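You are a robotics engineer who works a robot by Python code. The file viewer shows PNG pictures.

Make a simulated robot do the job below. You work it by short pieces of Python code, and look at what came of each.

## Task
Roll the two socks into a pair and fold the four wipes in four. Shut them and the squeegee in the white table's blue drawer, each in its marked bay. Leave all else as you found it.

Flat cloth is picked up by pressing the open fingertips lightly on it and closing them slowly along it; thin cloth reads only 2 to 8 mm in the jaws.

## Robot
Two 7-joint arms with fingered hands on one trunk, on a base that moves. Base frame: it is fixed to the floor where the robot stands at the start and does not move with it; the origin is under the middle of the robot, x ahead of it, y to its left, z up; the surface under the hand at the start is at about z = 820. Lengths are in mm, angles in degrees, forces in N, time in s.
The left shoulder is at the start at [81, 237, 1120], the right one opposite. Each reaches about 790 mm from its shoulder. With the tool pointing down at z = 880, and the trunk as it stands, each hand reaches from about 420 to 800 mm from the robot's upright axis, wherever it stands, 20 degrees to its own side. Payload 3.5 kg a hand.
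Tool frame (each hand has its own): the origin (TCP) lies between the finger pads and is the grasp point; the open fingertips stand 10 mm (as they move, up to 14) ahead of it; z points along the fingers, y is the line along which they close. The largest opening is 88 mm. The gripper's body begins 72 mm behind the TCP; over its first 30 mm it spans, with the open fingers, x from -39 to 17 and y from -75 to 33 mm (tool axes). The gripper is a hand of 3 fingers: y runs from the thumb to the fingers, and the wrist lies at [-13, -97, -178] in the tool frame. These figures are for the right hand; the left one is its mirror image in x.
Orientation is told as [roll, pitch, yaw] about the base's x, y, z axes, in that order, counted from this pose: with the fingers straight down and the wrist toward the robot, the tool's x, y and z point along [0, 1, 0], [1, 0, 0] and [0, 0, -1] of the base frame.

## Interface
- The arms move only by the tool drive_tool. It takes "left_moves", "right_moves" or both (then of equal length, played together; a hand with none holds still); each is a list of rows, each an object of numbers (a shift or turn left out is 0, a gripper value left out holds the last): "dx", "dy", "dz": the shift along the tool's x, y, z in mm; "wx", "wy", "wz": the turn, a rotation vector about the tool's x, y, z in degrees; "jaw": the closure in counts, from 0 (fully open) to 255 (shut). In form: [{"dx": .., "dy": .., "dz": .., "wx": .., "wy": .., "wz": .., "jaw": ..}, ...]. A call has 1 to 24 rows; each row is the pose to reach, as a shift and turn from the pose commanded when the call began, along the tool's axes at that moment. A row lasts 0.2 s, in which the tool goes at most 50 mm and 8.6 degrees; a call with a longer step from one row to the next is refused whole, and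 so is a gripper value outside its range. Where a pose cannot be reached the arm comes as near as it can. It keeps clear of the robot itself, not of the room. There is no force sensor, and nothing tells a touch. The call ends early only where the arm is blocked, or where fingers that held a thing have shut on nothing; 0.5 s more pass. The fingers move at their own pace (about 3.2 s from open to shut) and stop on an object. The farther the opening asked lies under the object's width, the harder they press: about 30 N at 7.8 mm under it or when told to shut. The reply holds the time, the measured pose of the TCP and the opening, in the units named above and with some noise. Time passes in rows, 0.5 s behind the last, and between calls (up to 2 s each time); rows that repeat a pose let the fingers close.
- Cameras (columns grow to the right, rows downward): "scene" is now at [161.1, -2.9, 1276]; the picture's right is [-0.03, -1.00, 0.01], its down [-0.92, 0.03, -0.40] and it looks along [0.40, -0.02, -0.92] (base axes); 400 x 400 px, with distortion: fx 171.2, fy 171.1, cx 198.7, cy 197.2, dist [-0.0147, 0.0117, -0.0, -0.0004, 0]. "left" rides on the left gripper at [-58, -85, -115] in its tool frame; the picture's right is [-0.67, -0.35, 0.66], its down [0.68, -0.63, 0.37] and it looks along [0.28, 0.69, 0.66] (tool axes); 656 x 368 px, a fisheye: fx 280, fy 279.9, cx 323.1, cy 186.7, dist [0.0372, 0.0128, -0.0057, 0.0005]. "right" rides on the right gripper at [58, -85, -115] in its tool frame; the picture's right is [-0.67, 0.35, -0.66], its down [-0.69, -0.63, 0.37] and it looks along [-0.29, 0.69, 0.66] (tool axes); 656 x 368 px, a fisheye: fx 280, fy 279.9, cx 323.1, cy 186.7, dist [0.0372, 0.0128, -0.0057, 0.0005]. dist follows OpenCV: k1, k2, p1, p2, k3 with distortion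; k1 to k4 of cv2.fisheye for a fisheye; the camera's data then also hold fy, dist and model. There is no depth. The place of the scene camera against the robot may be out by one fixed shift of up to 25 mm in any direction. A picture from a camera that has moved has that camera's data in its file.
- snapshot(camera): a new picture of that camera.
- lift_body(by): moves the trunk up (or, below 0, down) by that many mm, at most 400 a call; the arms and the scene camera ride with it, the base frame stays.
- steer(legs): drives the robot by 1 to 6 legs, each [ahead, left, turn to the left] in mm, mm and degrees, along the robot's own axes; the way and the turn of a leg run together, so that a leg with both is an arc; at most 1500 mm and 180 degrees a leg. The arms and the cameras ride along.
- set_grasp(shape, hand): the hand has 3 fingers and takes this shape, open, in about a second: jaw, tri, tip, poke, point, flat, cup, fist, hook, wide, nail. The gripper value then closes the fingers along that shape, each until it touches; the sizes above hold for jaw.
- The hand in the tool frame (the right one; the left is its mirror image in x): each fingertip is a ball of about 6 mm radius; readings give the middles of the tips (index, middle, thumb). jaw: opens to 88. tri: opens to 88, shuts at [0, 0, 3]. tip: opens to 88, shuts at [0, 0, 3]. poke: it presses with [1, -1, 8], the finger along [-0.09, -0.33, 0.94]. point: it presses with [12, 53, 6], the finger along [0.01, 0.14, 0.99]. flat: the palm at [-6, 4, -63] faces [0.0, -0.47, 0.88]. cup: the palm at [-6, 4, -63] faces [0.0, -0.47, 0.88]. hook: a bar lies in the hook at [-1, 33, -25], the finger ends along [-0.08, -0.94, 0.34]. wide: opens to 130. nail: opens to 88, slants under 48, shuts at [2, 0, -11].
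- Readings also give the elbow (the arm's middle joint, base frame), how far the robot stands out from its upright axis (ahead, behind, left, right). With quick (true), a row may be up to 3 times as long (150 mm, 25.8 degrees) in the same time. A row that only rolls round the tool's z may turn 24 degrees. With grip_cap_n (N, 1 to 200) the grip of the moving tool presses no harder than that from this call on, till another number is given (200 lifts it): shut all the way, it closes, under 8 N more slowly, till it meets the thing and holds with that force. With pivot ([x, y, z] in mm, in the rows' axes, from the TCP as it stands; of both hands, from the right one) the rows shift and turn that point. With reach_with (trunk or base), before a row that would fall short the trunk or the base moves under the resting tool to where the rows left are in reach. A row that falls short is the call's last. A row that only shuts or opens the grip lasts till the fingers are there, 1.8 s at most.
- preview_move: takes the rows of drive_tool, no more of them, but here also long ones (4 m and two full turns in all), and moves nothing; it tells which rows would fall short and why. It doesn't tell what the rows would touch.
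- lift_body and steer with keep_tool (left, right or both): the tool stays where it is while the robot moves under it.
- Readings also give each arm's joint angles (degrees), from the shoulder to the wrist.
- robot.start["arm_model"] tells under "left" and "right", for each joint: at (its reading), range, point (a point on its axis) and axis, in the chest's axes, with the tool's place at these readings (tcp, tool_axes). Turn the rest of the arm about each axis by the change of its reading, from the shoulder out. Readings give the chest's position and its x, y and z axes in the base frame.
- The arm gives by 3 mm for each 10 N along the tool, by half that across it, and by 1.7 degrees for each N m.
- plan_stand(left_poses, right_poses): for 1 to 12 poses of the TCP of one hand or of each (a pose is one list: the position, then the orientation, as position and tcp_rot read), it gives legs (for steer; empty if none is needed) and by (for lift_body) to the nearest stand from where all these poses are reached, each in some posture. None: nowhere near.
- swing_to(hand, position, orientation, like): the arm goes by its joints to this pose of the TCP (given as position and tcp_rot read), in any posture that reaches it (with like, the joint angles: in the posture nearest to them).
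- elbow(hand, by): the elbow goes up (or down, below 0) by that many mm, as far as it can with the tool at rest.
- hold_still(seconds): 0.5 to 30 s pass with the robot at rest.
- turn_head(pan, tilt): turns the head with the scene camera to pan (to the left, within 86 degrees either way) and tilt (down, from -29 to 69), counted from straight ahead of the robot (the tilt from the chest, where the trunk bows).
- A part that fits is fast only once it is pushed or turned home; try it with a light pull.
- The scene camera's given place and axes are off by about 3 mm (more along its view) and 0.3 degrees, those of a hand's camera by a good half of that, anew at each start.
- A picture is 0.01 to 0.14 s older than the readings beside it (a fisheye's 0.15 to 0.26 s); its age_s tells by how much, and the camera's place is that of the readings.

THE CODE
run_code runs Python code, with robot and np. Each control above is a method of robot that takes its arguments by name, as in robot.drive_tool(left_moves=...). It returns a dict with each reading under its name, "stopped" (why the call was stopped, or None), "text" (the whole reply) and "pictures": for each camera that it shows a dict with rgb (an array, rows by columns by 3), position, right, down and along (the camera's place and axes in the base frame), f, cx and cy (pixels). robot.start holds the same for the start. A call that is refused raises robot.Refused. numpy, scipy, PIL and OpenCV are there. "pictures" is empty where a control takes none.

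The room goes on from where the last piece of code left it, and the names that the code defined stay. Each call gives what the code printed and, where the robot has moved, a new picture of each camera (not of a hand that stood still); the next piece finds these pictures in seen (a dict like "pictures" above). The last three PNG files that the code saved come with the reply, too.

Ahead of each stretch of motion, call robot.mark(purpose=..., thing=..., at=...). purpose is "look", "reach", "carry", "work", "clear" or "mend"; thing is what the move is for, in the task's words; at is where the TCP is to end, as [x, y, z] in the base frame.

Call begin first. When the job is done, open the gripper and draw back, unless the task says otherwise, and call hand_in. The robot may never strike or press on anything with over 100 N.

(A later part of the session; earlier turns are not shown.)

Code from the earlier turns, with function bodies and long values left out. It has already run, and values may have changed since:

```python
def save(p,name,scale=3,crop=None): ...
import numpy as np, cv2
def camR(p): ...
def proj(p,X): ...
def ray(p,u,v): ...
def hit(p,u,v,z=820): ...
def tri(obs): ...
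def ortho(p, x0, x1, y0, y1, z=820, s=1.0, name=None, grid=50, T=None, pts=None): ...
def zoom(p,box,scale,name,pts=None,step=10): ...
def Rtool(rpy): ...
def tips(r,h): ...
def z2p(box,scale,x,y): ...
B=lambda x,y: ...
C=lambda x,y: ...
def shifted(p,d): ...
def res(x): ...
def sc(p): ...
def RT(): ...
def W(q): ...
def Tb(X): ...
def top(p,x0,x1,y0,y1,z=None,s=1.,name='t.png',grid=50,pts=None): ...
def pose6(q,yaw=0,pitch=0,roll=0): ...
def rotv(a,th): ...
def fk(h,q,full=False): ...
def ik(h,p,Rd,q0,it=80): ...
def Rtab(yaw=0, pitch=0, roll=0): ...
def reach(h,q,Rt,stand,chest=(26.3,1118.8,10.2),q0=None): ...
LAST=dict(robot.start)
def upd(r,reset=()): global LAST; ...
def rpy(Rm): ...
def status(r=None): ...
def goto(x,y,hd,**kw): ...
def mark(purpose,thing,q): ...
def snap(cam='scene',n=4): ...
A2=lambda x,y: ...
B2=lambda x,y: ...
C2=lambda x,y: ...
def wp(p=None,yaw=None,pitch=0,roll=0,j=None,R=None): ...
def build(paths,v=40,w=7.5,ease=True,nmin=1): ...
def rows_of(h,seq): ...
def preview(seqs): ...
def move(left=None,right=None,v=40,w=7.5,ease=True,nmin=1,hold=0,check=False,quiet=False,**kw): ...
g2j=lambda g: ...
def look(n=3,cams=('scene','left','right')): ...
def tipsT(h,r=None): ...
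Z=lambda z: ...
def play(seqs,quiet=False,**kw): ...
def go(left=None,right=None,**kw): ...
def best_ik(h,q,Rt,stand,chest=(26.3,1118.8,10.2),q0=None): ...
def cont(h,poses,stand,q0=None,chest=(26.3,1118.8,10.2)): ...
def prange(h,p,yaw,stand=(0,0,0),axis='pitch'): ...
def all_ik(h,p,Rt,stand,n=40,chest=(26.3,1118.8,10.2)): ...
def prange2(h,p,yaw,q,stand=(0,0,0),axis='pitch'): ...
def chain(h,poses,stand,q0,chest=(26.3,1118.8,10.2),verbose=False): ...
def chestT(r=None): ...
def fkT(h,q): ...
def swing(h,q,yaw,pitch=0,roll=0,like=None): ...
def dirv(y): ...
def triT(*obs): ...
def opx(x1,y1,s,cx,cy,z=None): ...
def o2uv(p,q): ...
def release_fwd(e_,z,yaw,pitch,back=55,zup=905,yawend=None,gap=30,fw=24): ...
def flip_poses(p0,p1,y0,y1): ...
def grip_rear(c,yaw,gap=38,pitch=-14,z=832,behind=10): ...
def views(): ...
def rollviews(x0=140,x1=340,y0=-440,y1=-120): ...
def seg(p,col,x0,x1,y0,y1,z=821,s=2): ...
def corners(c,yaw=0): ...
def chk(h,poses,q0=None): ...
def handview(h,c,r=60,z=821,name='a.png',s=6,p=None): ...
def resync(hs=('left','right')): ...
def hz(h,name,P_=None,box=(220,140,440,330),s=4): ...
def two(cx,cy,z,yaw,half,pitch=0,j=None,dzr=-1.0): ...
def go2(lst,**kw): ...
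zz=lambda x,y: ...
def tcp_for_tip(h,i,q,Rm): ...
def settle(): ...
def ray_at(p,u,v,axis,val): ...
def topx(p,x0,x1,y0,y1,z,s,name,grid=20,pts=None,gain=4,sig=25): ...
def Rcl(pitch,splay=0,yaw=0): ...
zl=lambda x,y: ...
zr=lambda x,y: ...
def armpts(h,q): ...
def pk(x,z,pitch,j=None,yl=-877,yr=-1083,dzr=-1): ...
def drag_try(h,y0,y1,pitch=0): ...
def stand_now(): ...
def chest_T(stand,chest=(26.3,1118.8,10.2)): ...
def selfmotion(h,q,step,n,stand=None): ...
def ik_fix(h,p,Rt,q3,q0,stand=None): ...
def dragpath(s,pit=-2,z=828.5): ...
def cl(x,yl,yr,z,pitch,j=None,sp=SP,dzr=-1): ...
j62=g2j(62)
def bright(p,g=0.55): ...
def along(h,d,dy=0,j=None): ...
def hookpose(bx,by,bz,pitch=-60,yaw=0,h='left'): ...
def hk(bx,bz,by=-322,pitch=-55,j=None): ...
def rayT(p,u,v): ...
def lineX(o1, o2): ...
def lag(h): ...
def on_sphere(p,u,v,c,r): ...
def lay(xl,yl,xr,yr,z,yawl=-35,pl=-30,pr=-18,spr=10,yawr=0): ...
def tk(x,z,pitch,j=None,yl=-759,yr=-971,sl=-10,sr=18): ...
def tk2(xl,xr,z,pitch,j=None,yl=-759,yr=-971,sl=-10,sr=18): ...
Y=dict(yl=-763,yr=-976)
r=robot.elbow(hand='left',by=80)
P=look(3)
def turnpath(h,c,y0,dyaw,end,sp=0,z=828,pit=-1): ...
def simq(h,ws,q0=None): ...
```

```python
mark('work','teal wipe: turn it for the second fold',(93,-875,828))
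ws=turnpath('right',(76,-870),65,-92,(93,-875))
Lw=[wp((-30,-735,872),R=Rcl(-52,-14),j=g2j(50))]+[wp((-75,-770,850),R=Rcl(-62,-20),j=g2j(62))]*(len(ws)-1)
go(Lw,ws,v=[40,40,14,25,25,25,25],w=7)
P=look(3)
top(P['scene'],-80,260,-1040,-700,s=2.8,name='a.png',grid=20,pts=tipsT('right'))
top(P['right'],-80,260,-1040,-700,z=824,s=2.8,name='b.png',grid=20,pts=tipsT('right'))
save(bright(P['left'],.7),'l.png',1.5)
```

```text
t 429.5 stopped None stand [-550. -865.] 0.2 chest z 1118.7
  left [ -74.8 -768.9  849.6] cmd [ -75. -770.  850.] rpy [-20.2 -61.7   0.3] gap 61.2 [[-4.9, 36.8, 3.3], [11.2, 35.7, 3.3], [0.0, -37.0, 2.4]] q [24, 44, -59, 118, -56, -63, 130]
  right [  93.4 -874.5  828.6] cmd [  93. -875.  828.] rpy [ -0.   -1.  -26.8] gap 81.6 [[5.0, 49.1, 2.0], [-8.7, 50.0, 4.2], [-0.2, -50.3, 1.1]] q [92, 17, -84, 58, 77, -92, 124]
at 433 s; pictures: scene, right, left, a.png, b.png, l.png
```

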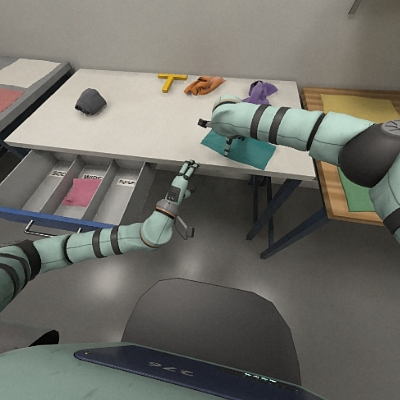

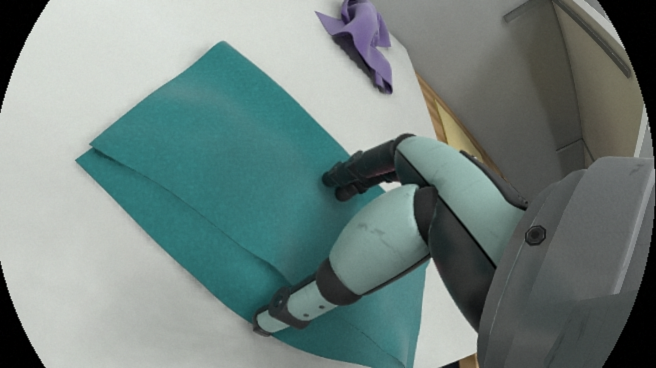

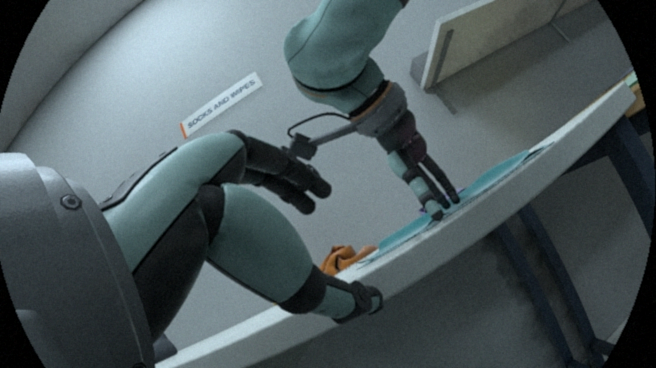

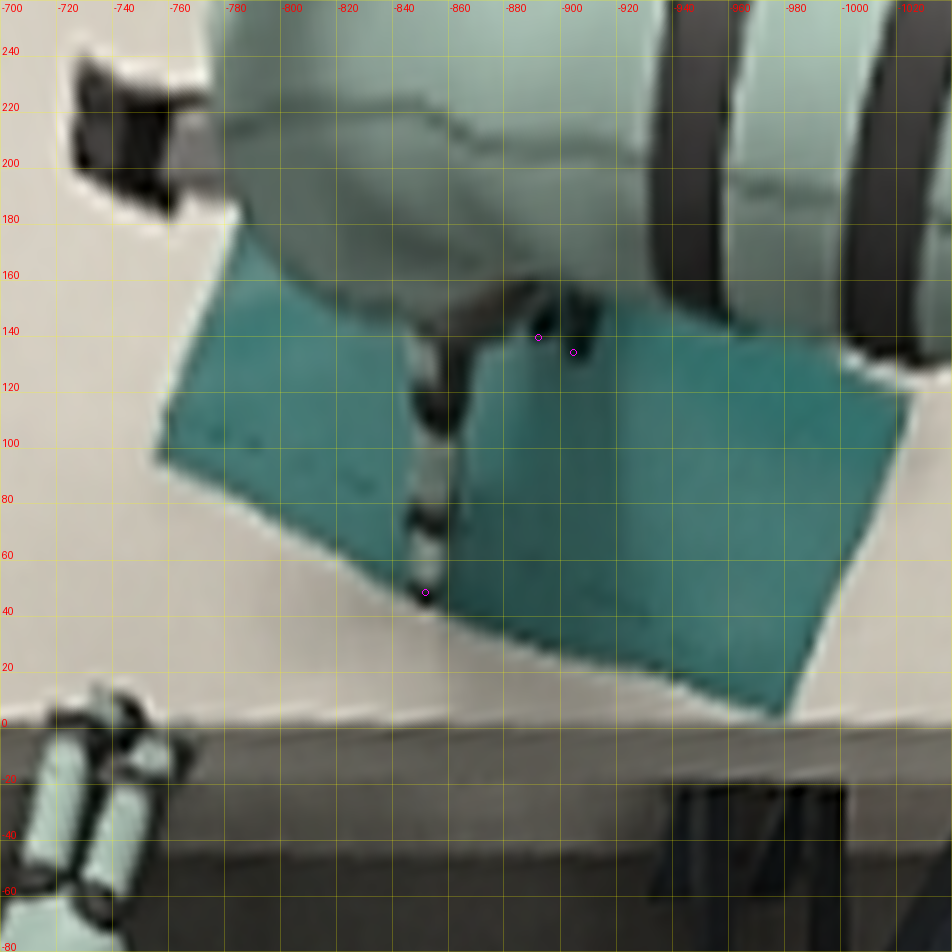

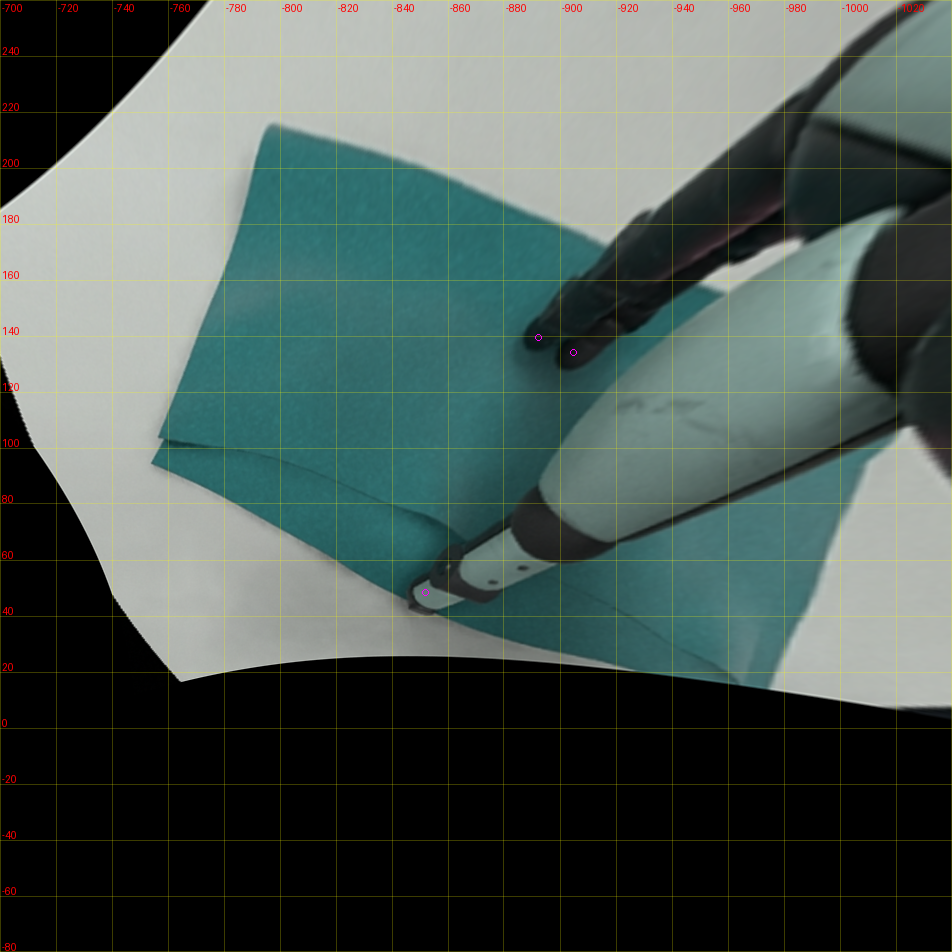

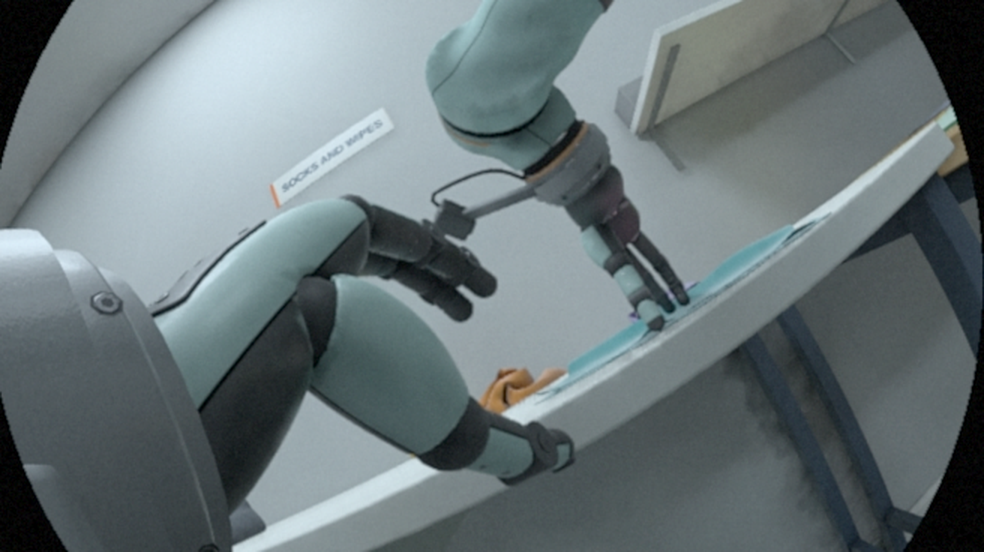

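```python
mark('mend','teal wipe: press again to turn it',(103,-885,850))
go(right=[wp((93,-875,850),-25,-3),wp((103,-885,852),48,-3)],v=[20,40],w=8)
P=look(4)
top(P['scene'],-80,260,-1040,-700,s=2.8,name='a.png',grid=20,pts=tipsT('right'))
topx(P['right'],-80,260,-1040,-700,824,2.8,'b.png',pts=tipsT('right'),gain=3)
print(np.round(tipsT('right'),1))
```

```text
t 436.5 stopped None stand [-550. -865.] 0.2 chest z 1118.5
  left [ -74.9 -769.3  849.7] cmd [ -75. -770.  850.] rpy [-20.1 -61.7   0.3] gap 61.2 [[-4.9, 36.8, 3.3], [11.2, 35.7, 3.3], [0.0, -37.0, 2.4]] q [24, 44, -59, 118, -56, -63, 130]
  right [ 103.5 -884.7  852.5] cmd [ 103. -885.  852.] rpy [ 0.  -3.4 48.1] gap 81.6 [[5.0, 49.1, 2.0], [-8.7, 50.0, 4.2], [-0.2, -50.3, 1.1]] q [86, 34, -76, 64, 98, -46, 11]
[[ 132.6 -844.8  853.4]
 [ 143.4 -853.2  851.3]
 [  70.1 -922.2  848.4]]
at 441 s; pictures: scene, right, a.png, b.png
```

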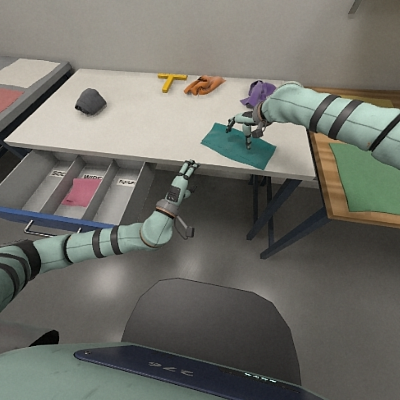

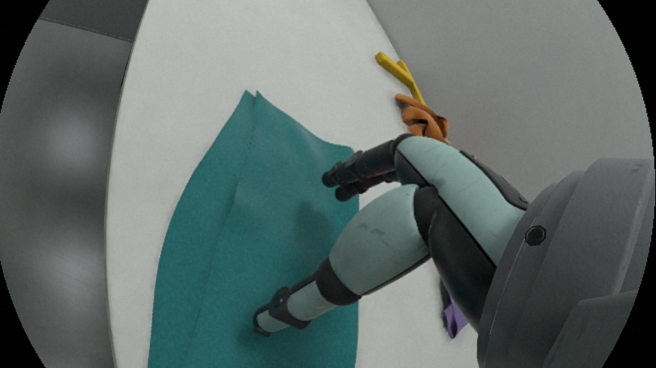

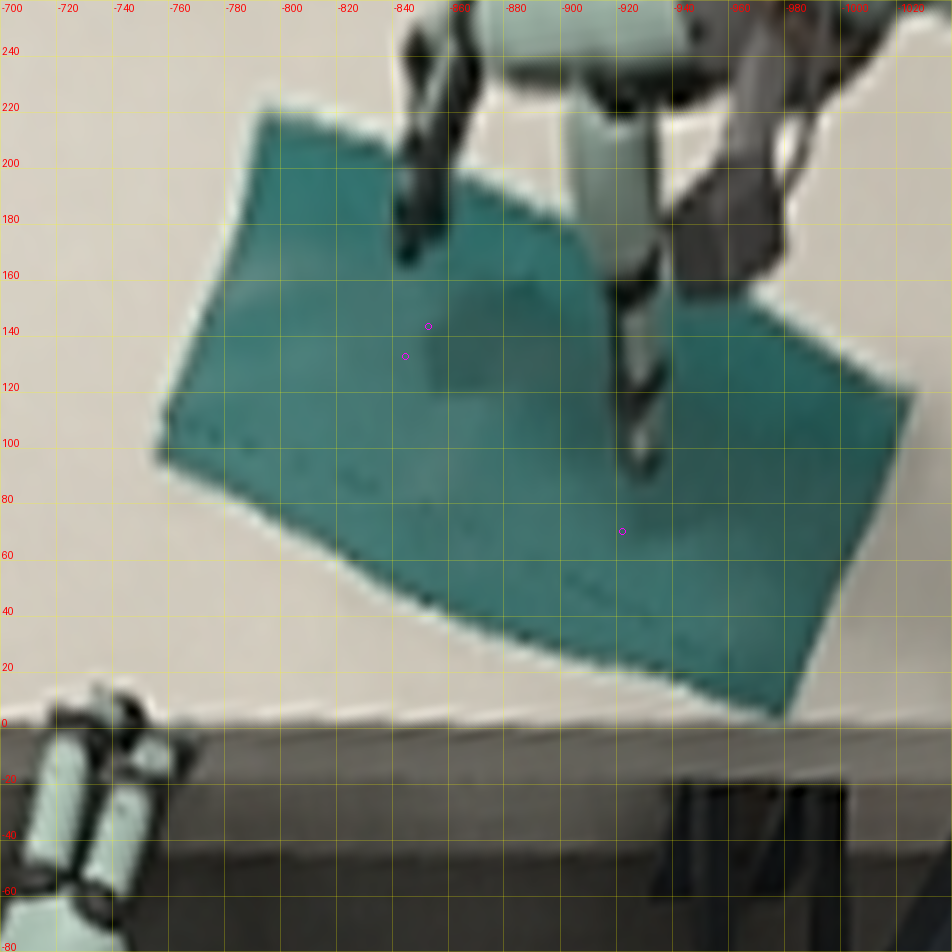

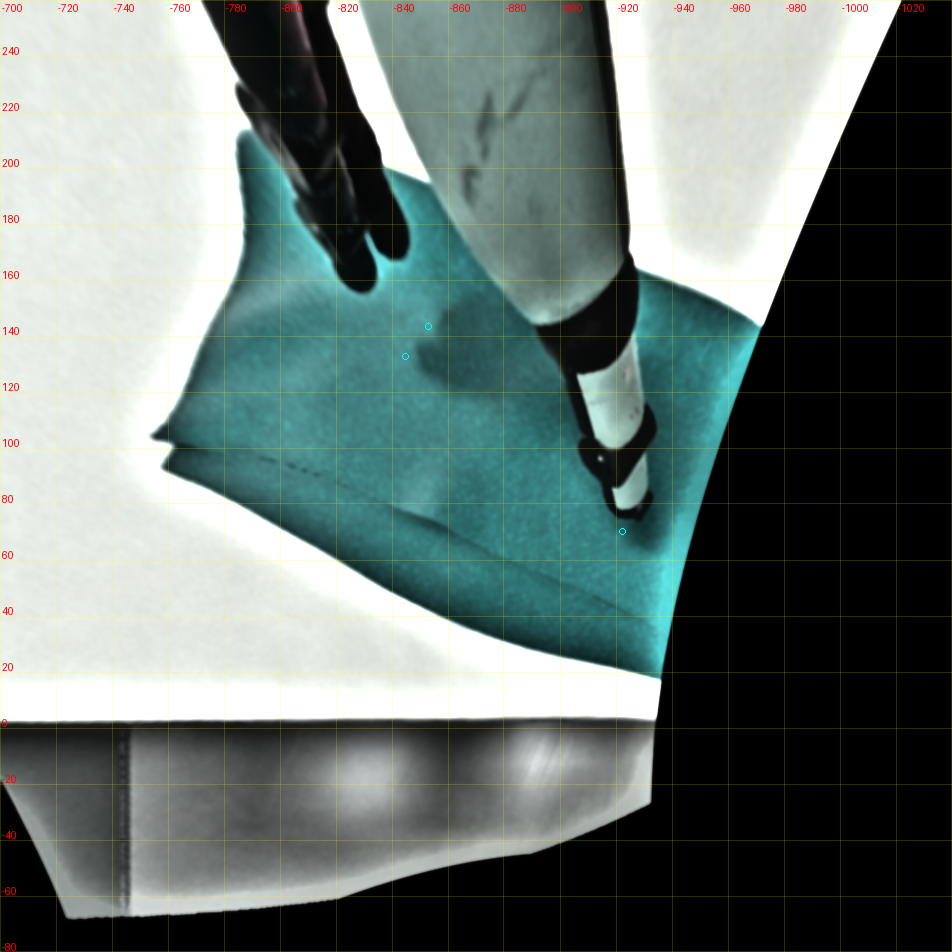

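```python
z=826.5
go(right=[wp((107,-887,840),48,-2),wp((107,-887,z),48,-2),wp((116,-884,z),30,-2),wp((112,-880,z),2,-2),wp((96,-876,z),-21,-2)],v=[25,12,22,22,22],w=6.5)
P=look(3)
top(P['scene'],-80,260,-1040,-700,s=2.8,name='a.png',grid=20,pts=tipsT('right'))
top(P['right'],-80,260,-1040,-700,z=824,s=2.8,name='b.png',grid=20,pts=tipsT('right'))
save(bright(P['left'],.7),'l.png',1.5)
```

```text
t 445.9 stopped None stand [-550. -865.] 0.2 chest z 1118.5
  left [ -74.8 -769.   849.7] cmd [ -75. -770.  850.] rpy [-20.2 -61.7   0.3] gap 61.2 [[-4.9, 36.8, 3.3], [11.2, 35.7, 3.3], [0.0, -37.0, 2.4]] q [24, 44, -59, 118, -56, -63, 130]
  right [  96.8 -876.   828.7] cmd [  96.  -876.   826.5] rpy [  0.1  -2.  -21. ] gap 81.8 [[5.0, 49.1, 2.0], [-8.7, 50.0, 4.2], [-0.2, -50.3, 1.1]] q [94, 20, -90, 61, 76, -84, 120]
at 447 s; pictures: scene, right, a.png, b.png, l.png
```

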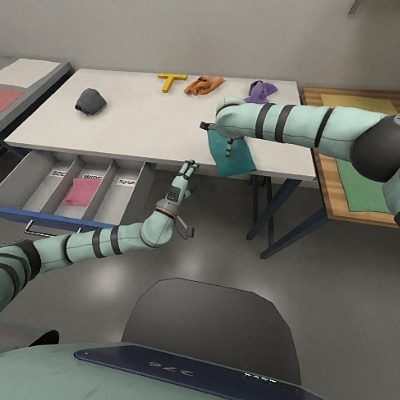

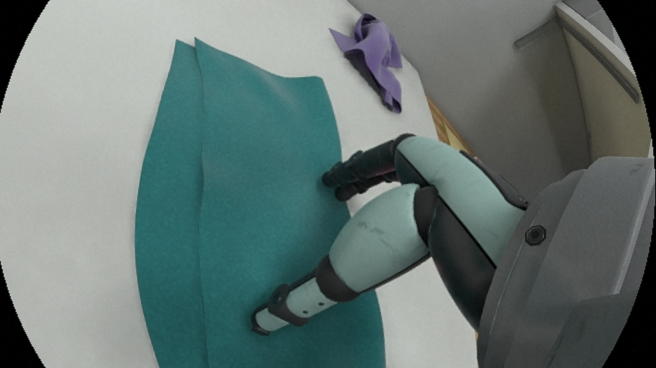

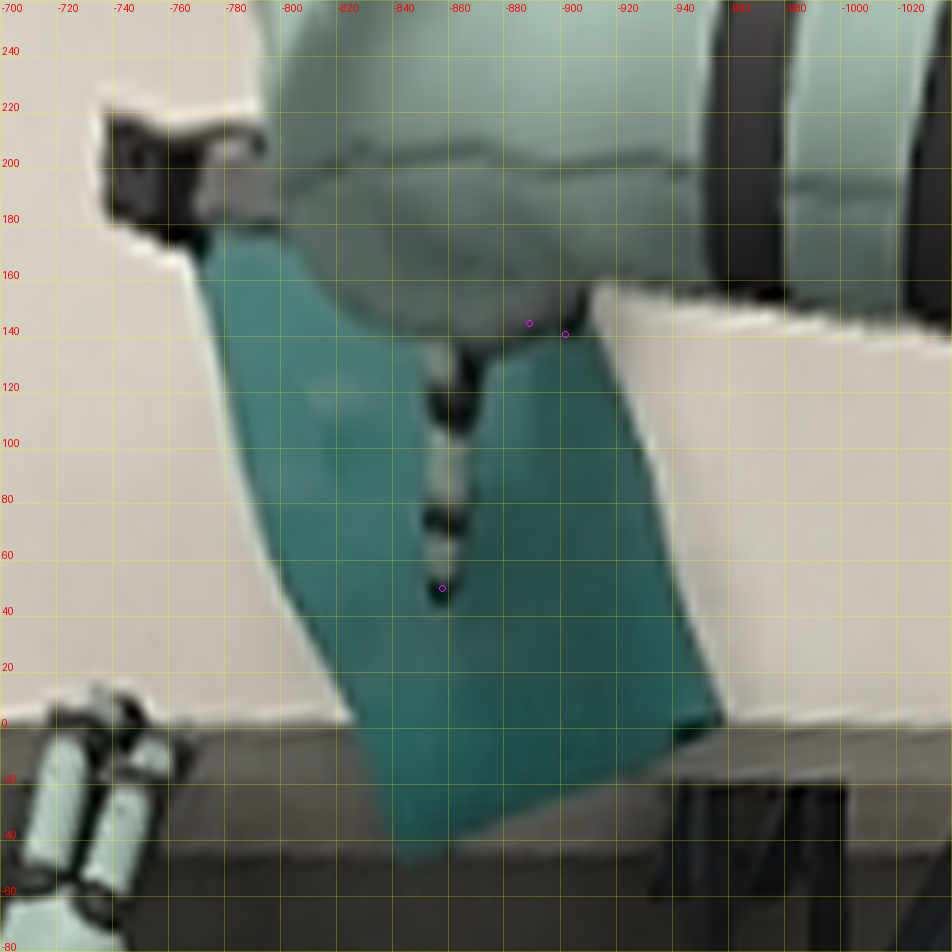

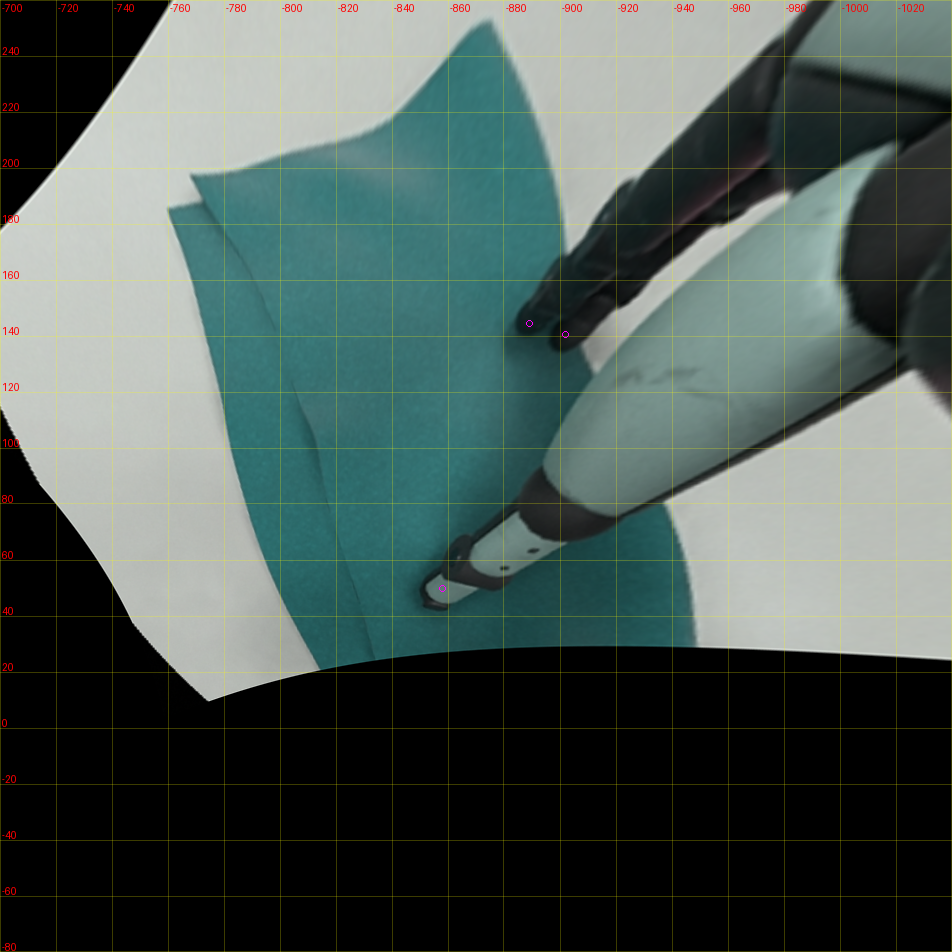

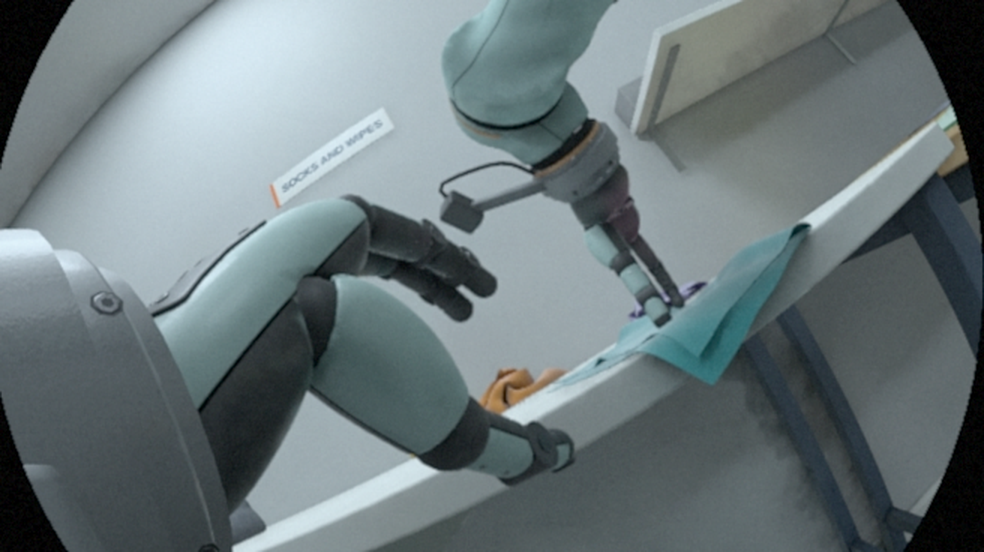

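```python
go(right=[wp((95,-869,826),-31,-2),wp((88,-863,826),-40,-2)],v=12,w=4)
P=look(3)
top(P['scene'],-80,260,-1040,-700,s=2.8,name='a.png',grid=20,pts=tipsT('right'))
top(P['right'],-80,260,-1040,-700,z=824,s=2.8,name='b.png',grid=20,pts=tipsT('right'))
save(bright(P['left'],.7),'l.png',1.5)
```

```text
t 448.5 stopped None stand [-550. -865.] 0.2 chest z 1118.5
  left [ -75.  -768.9  849.6] cmd [ -75. -770.  850.] rpy [-20.1 -61.7   0.3] gap 61.2 [[-4.9, 36.8, 3.3], [11.2, 35.7, 3.3], [0.0, -37.0, 2.4]] q [24, 44, -59, 118, -56, -63, 130]
  right [  88.3 -863.   828.1] cmd [  88. -863.  826.] rpy [  0.1  -1.7 -40.1] gap 81.6 [[5.0, 49.1, 2.0], [-8.7, 50.0, 4.2], [-0.7, -49.8, 0.5]] q [95, 9, -88, 47, 85, -98, 135]
at 452 s; pictures: scene, right, a.png, b.png, l.png
```

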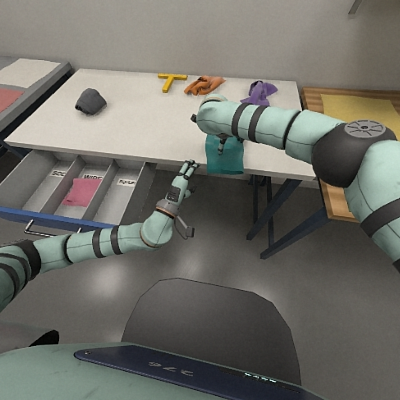

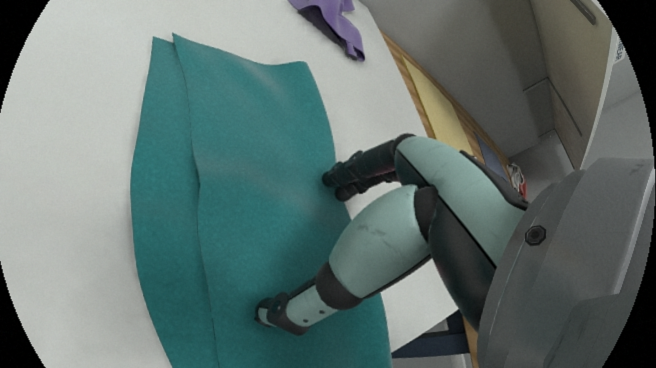

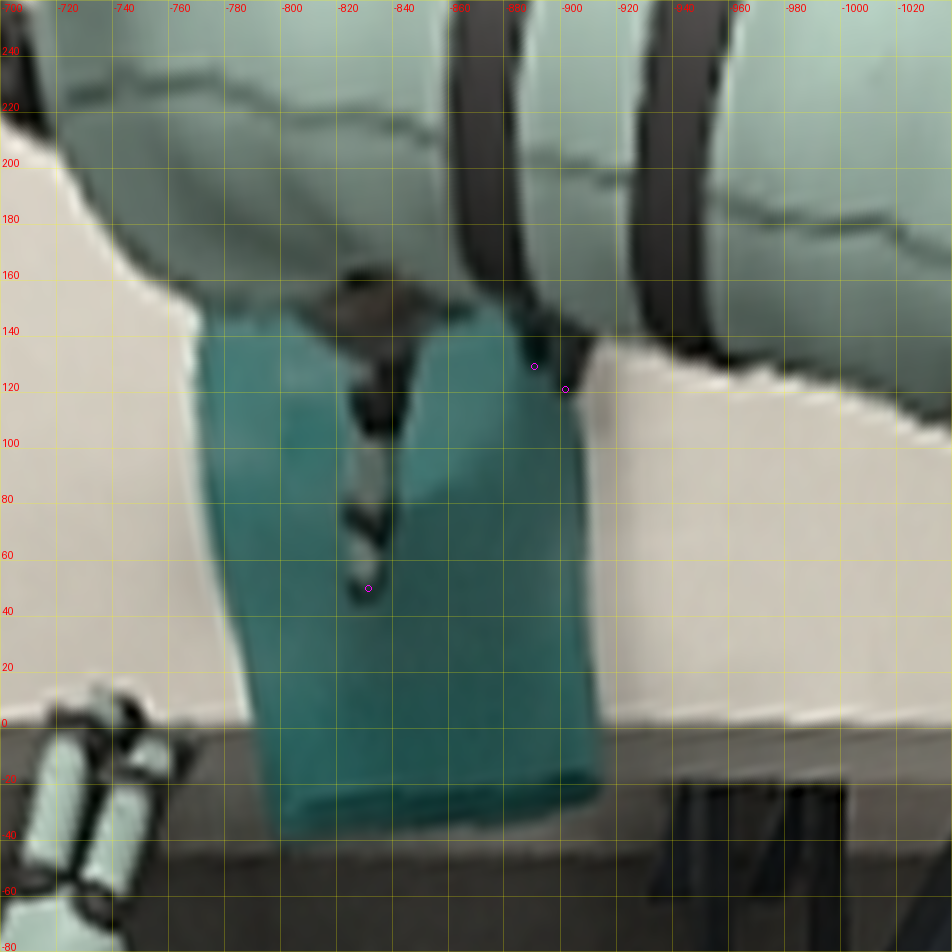

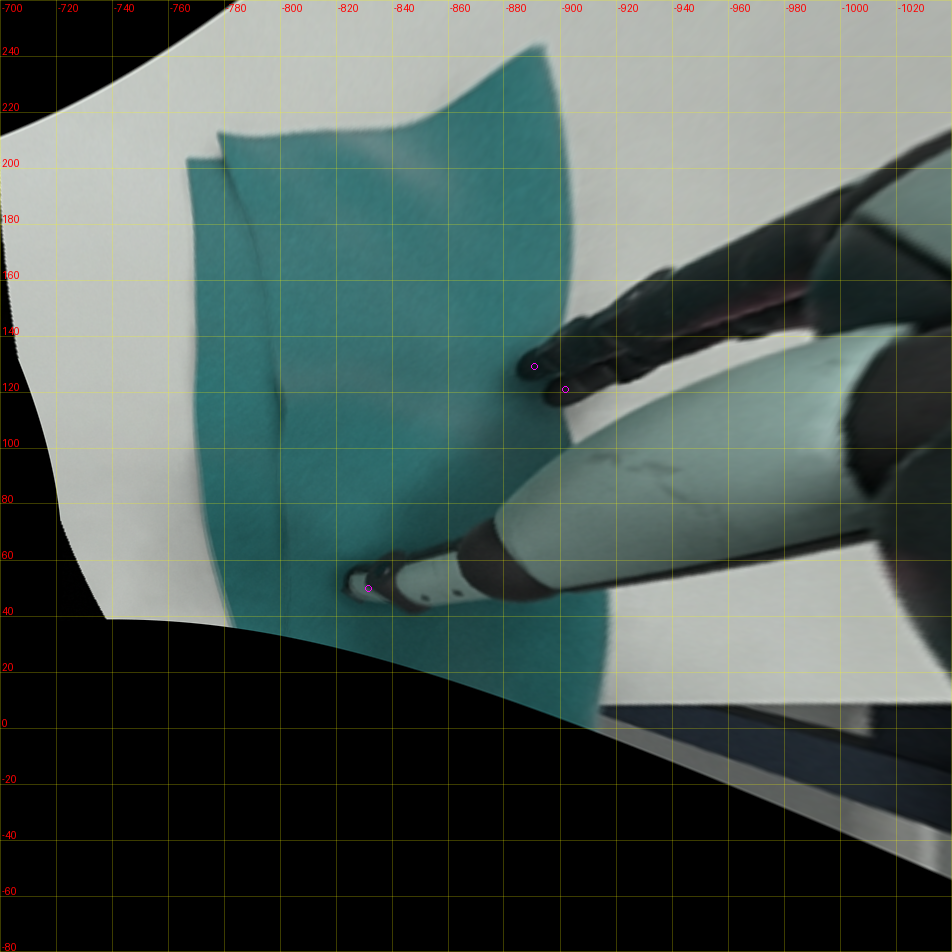

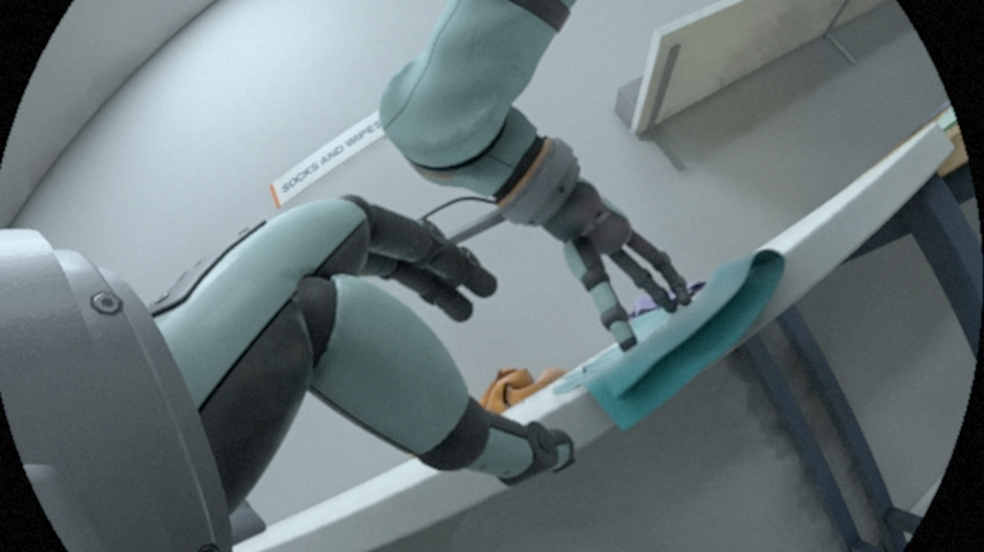

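```python
go(right=[wp((83,-863,826),-41,-2)],v=10,quiet=True)
mark('reach','teal wipe: near corners',(-6,-857,811))
def cl(x,yl,yr,z,pitch,j=None,sp=22,dzr=-1,xr=None): return wp((x,yl,z),R=Rcl(pitch,-sp),j=j),wp((x if xr is None else xr,yr,z+dzr),R=Rcl(pitch,sp),j=j)
a=cl(-62,-800,-914,834,-62,j62); b=cl(-42,-806,-908,812,-75,j62)
R_=[wp((80,-868,860),R=Rcl(-6,0,-34)),wp((-20,-925,882),R=Rcl(-40,12,-8),j=j62),a[1],b[1]]
L=[wp((-75,-770,850),R=Rcl(-62,-20)),wp((-72,-780,845),R=Rcl(-62,-21)),a[0],b[0]]
go(L,R_,v=[30,40,35,25])
P=look(3)
save(P['scene'],'s.png',5,(150,90,300,230))
save(bright(P['left'],.7),'l.png',1.5)
save(bright(P['right'],.7),'r.png',1.5)
```

```text
t 458.5 stopped None stand [-550. -865.] 0.2 chest z 1118.2
  left [ -41.7 -805.7  811.5] cmd [ -42. -806.  812.] rpy [-22.  -74.8   0.2] gap 61.2 [[-4.9, 36.8, 3.3], [11.2, 35.7, 3.3], [0.0, -37.0, 2.4]] q [30, 33, -63, 93, -80, -68, 153]
  right [ -41.5 -907.8  811.9] cmd [ -42. -908.  811.] rpy [ 21.9 -74.9  -0. ] gap 60.5 [[5.3, 37.1, 3.1], [-8.2, 36.9, 2.7], [-0.4, -38.2, 1.8]] q [61, 34, -104, 92, -34, -110, 172]
at 459 s; pictures: scene, right, left, s.png, l.png, r.png
```

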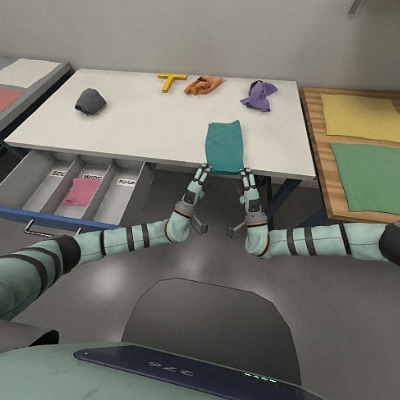

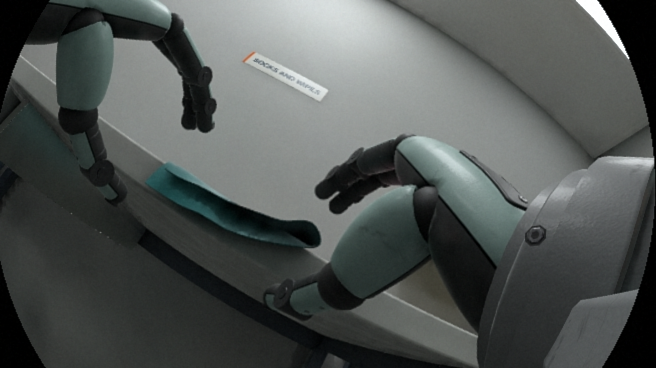

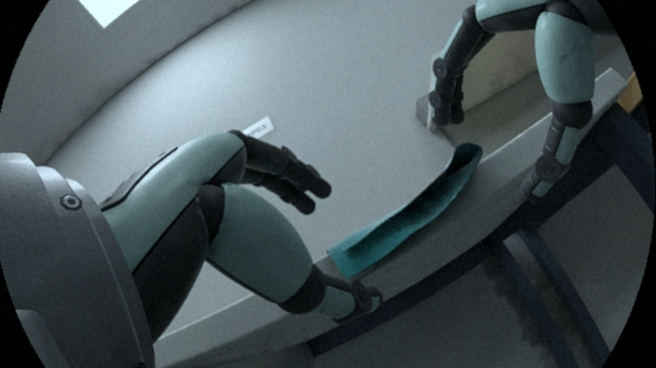

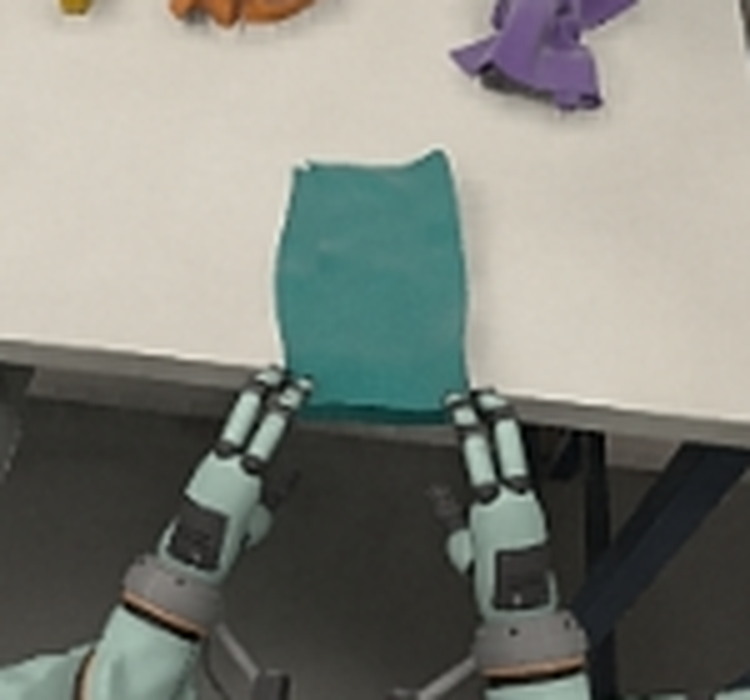

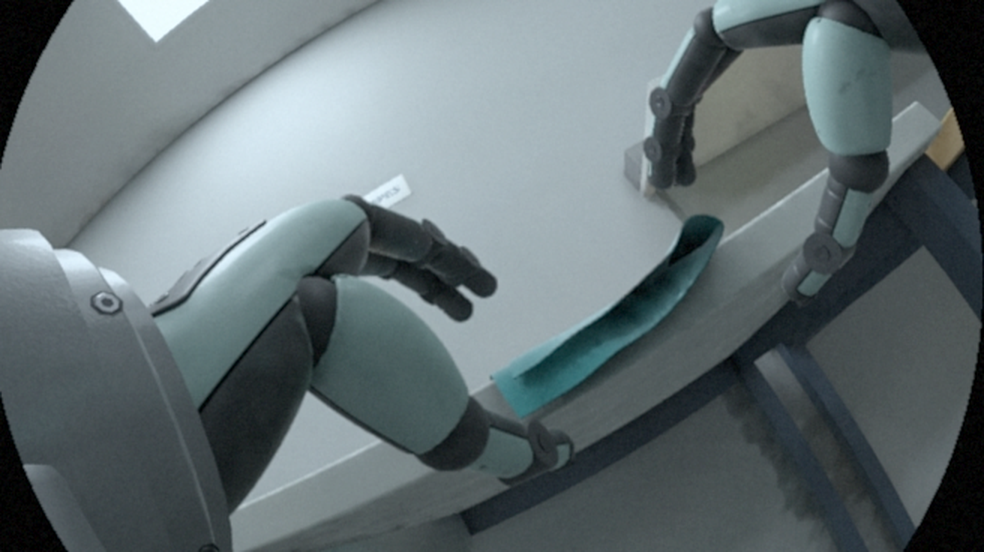

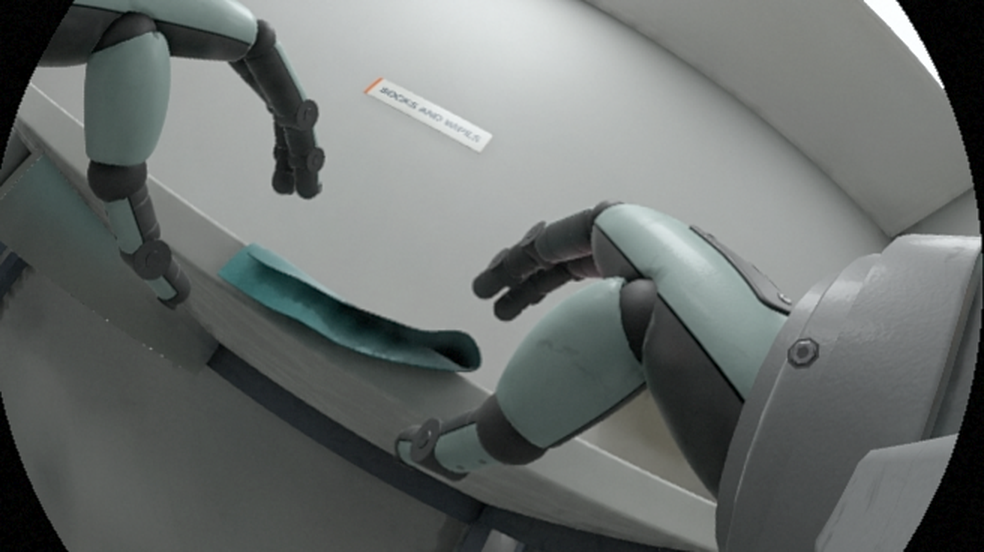

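```python
Lp,Rp=P['left'],P['right']
print('bottom L',triT((Lp,347,277.5),(Rp,145,183)))
print('top L',triT((Lp,343,253.5),(Rp,167,169)))
print('crease',triT((Lp,482,149),(Rp,320.5,240)), triT((Lp,466,143),(Rp,307,220.5)))
```

```text
bottom L (array([ -18.4, -797.9,  793.6]), [[0.3, 0.9], [0.6, -0.7]])
top L (array([ -14.8, -802.3,  810. ]), [[-0.4, -0.3], [-0.1, 0.5]])
crease (array([ -28.5, -914.9,  817.7]), [[-1.0, -1.3], [-0.7, 1.6]]) (array([ -40. , -901.7,  821.3]), [[0.1, 0.5], [0.4, -0.4]])
at 459 s; pictures: none, as the robot has not moved
```

```python
yl,yr=-819,-896
go2([cl(-3,yl,yr,811,-75,g2j(58)),cl(-6,yl,yr,814,-75,g2j(30),xr=-7),cl(-9,yl,yr,823,-75,255,xr=-11)],v=20,hold=2,grip_cap_n=13)
P=look(4)
zoom(bright(P['left']),(290,120,520,290),4.4,'a.png',step=0)
zoom(bright(P['right']),(130,120,360,290),4.4,'b.png',step=0)
save(P['scene'],'s.png',5,(150,90,300,230))
```

```text
t 462.9 stopped None stand [-550. -865.] 0.2 chest z 1118.6
  left [  -8.4 -819.2  823. ] cmd [  -9. -819.  823.] rpy [-21.9 -74.9   0.1] gap 2.4 [[-5.2, 4.8, 2.4], [9.4, 5.8, 2.8], [0.6, -6.5, 1.6]] q [34, 30, -62, 89, -79, -65, 152]
  right [ -10.3 -895.8  822.7] cmd [ -11. -896.  822.] rpy [ 21.9 -74.9   0.1] gap 0.0 [[6.0, 3.3, 3.9], [-9.8, 5.3, 5.5], [0.5, -8.7, 3.7]] q [56, 33, -93, 88, -45, -96, 165]
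at 464 s; pictures: scene, right, left, a.png, b.png, s.png
```

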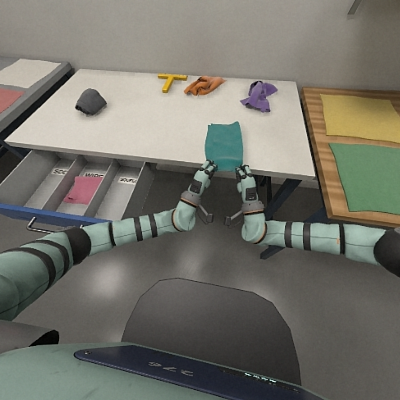

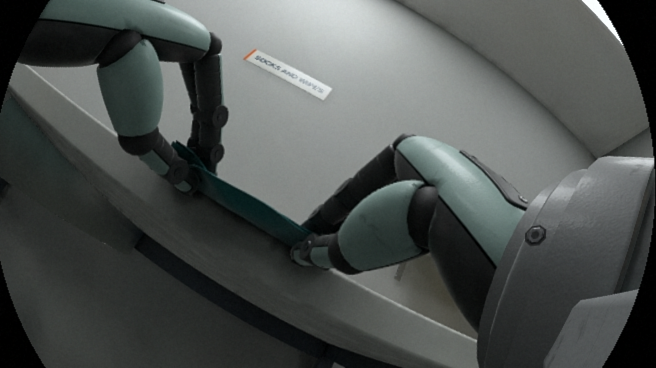

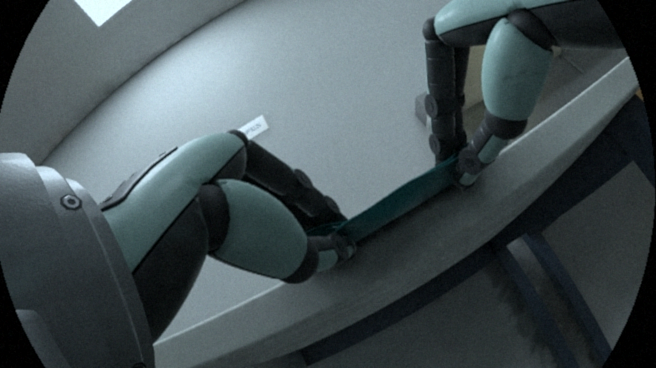

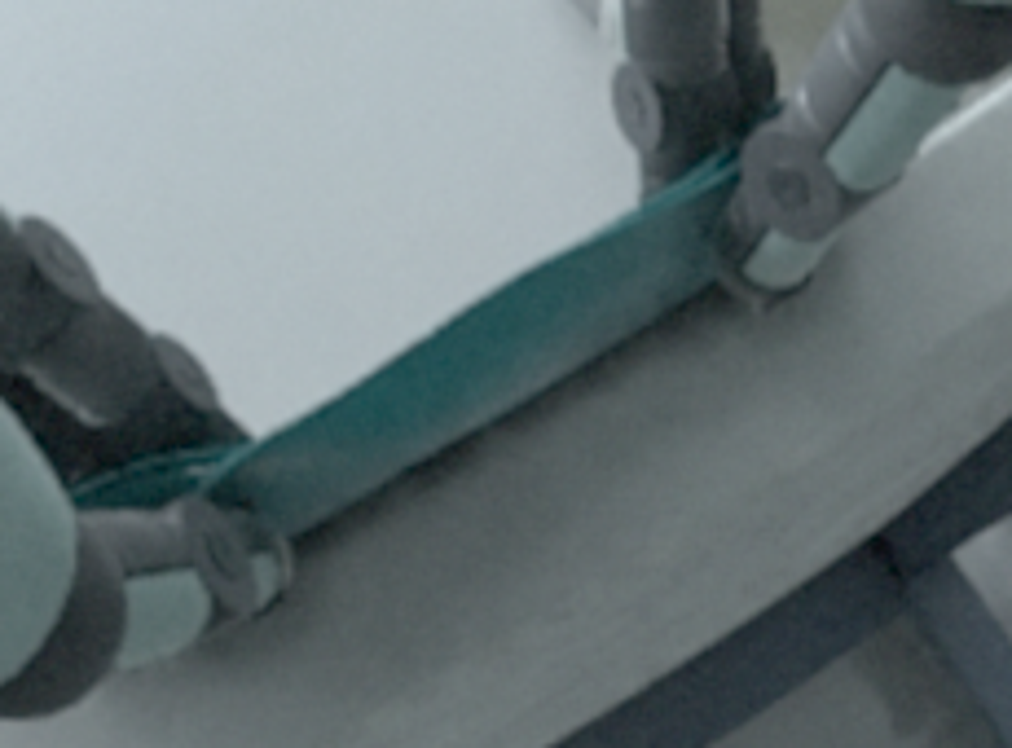

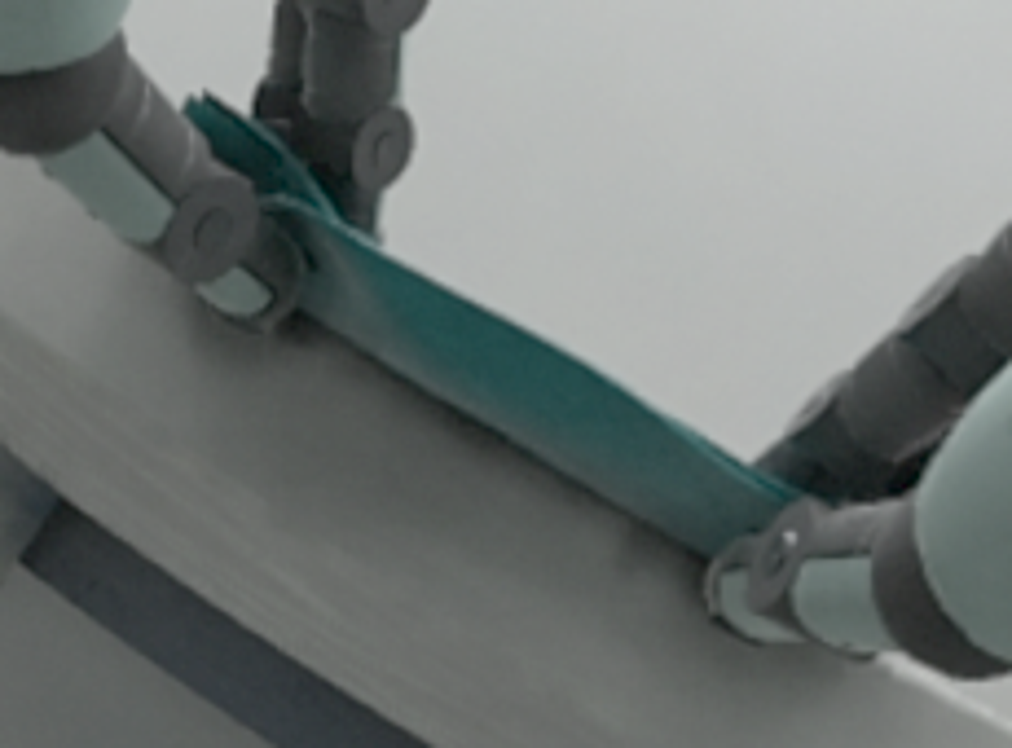

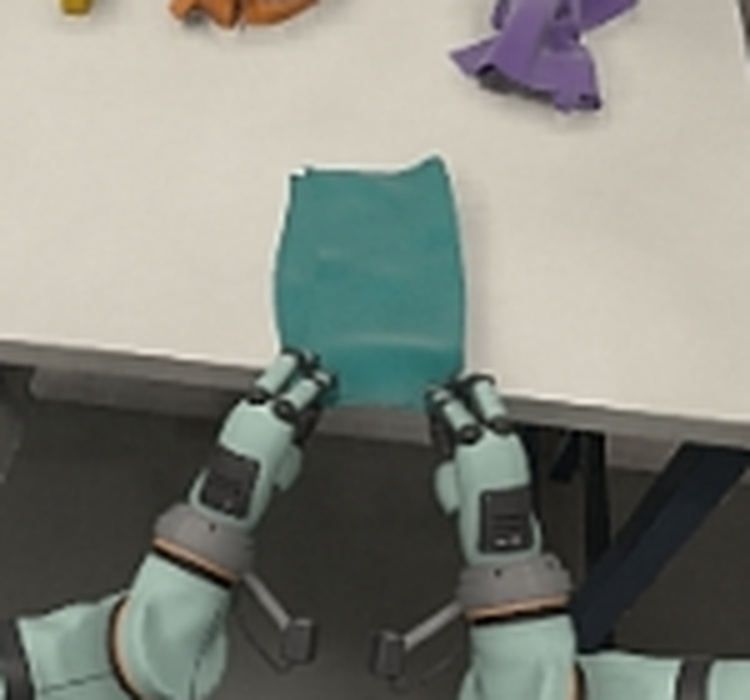

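```python
mark('work','teal wipe: second fold',(5,-860,842))
yl,yr=-822,-899
go2([cl(8,-820,-897,875,-58),cl(28,yl,yr,975,-34),cl(10,yl,yr,1066,-24),cl(-32,yl,yr,1060,-26),cl(-32,yl,yr,1020,-28),cl(25,yl,yr,1010,-24),cl(72,yl,yr,972,-20),cl(120,yl,yr,935,-20),cl(152,yl,yr,922,-20)],v=[30,38,38,28,26,28,30,28,22])
P=look(3)
top(P['scene'],-80,220,-1000,-720,s=3,name='a.png',grid=20)
save(bright(P['left'],.7),'l.png',1.3)
save(bright(P['right'],.7),'r.png',1.3)
```

```text
t 468.1 stopped None stand [-550. -865.] 0.2 chest z 1118.0
  left [ 152.2 -822.   921.7] cmd [ 152. -822.  922.] rpy [-22.1 -19.9  -0.1] gap 0.5 [[-5.2, 4.8, 2.4], [8.4, 2.9, 2.2], [0.1, -5.7, 2.1]] q [69, 33, -46, 79, 43, -57, 79]
  right [ 153.2 -898.2  921.9] cmd [ 152. -899.  921.] rpy [ 22.2 -19.9   0.1] gap 0.0 [[0.5, 4.8, 4.4], [-10.1, 2.8, 5.5], [-1.4, -5.7, 2.6]] q [89, 41, -81, 79, 43, -43, 105]
at 468 s; pictures: scene, right, left, a.png, l.png, r.png
```

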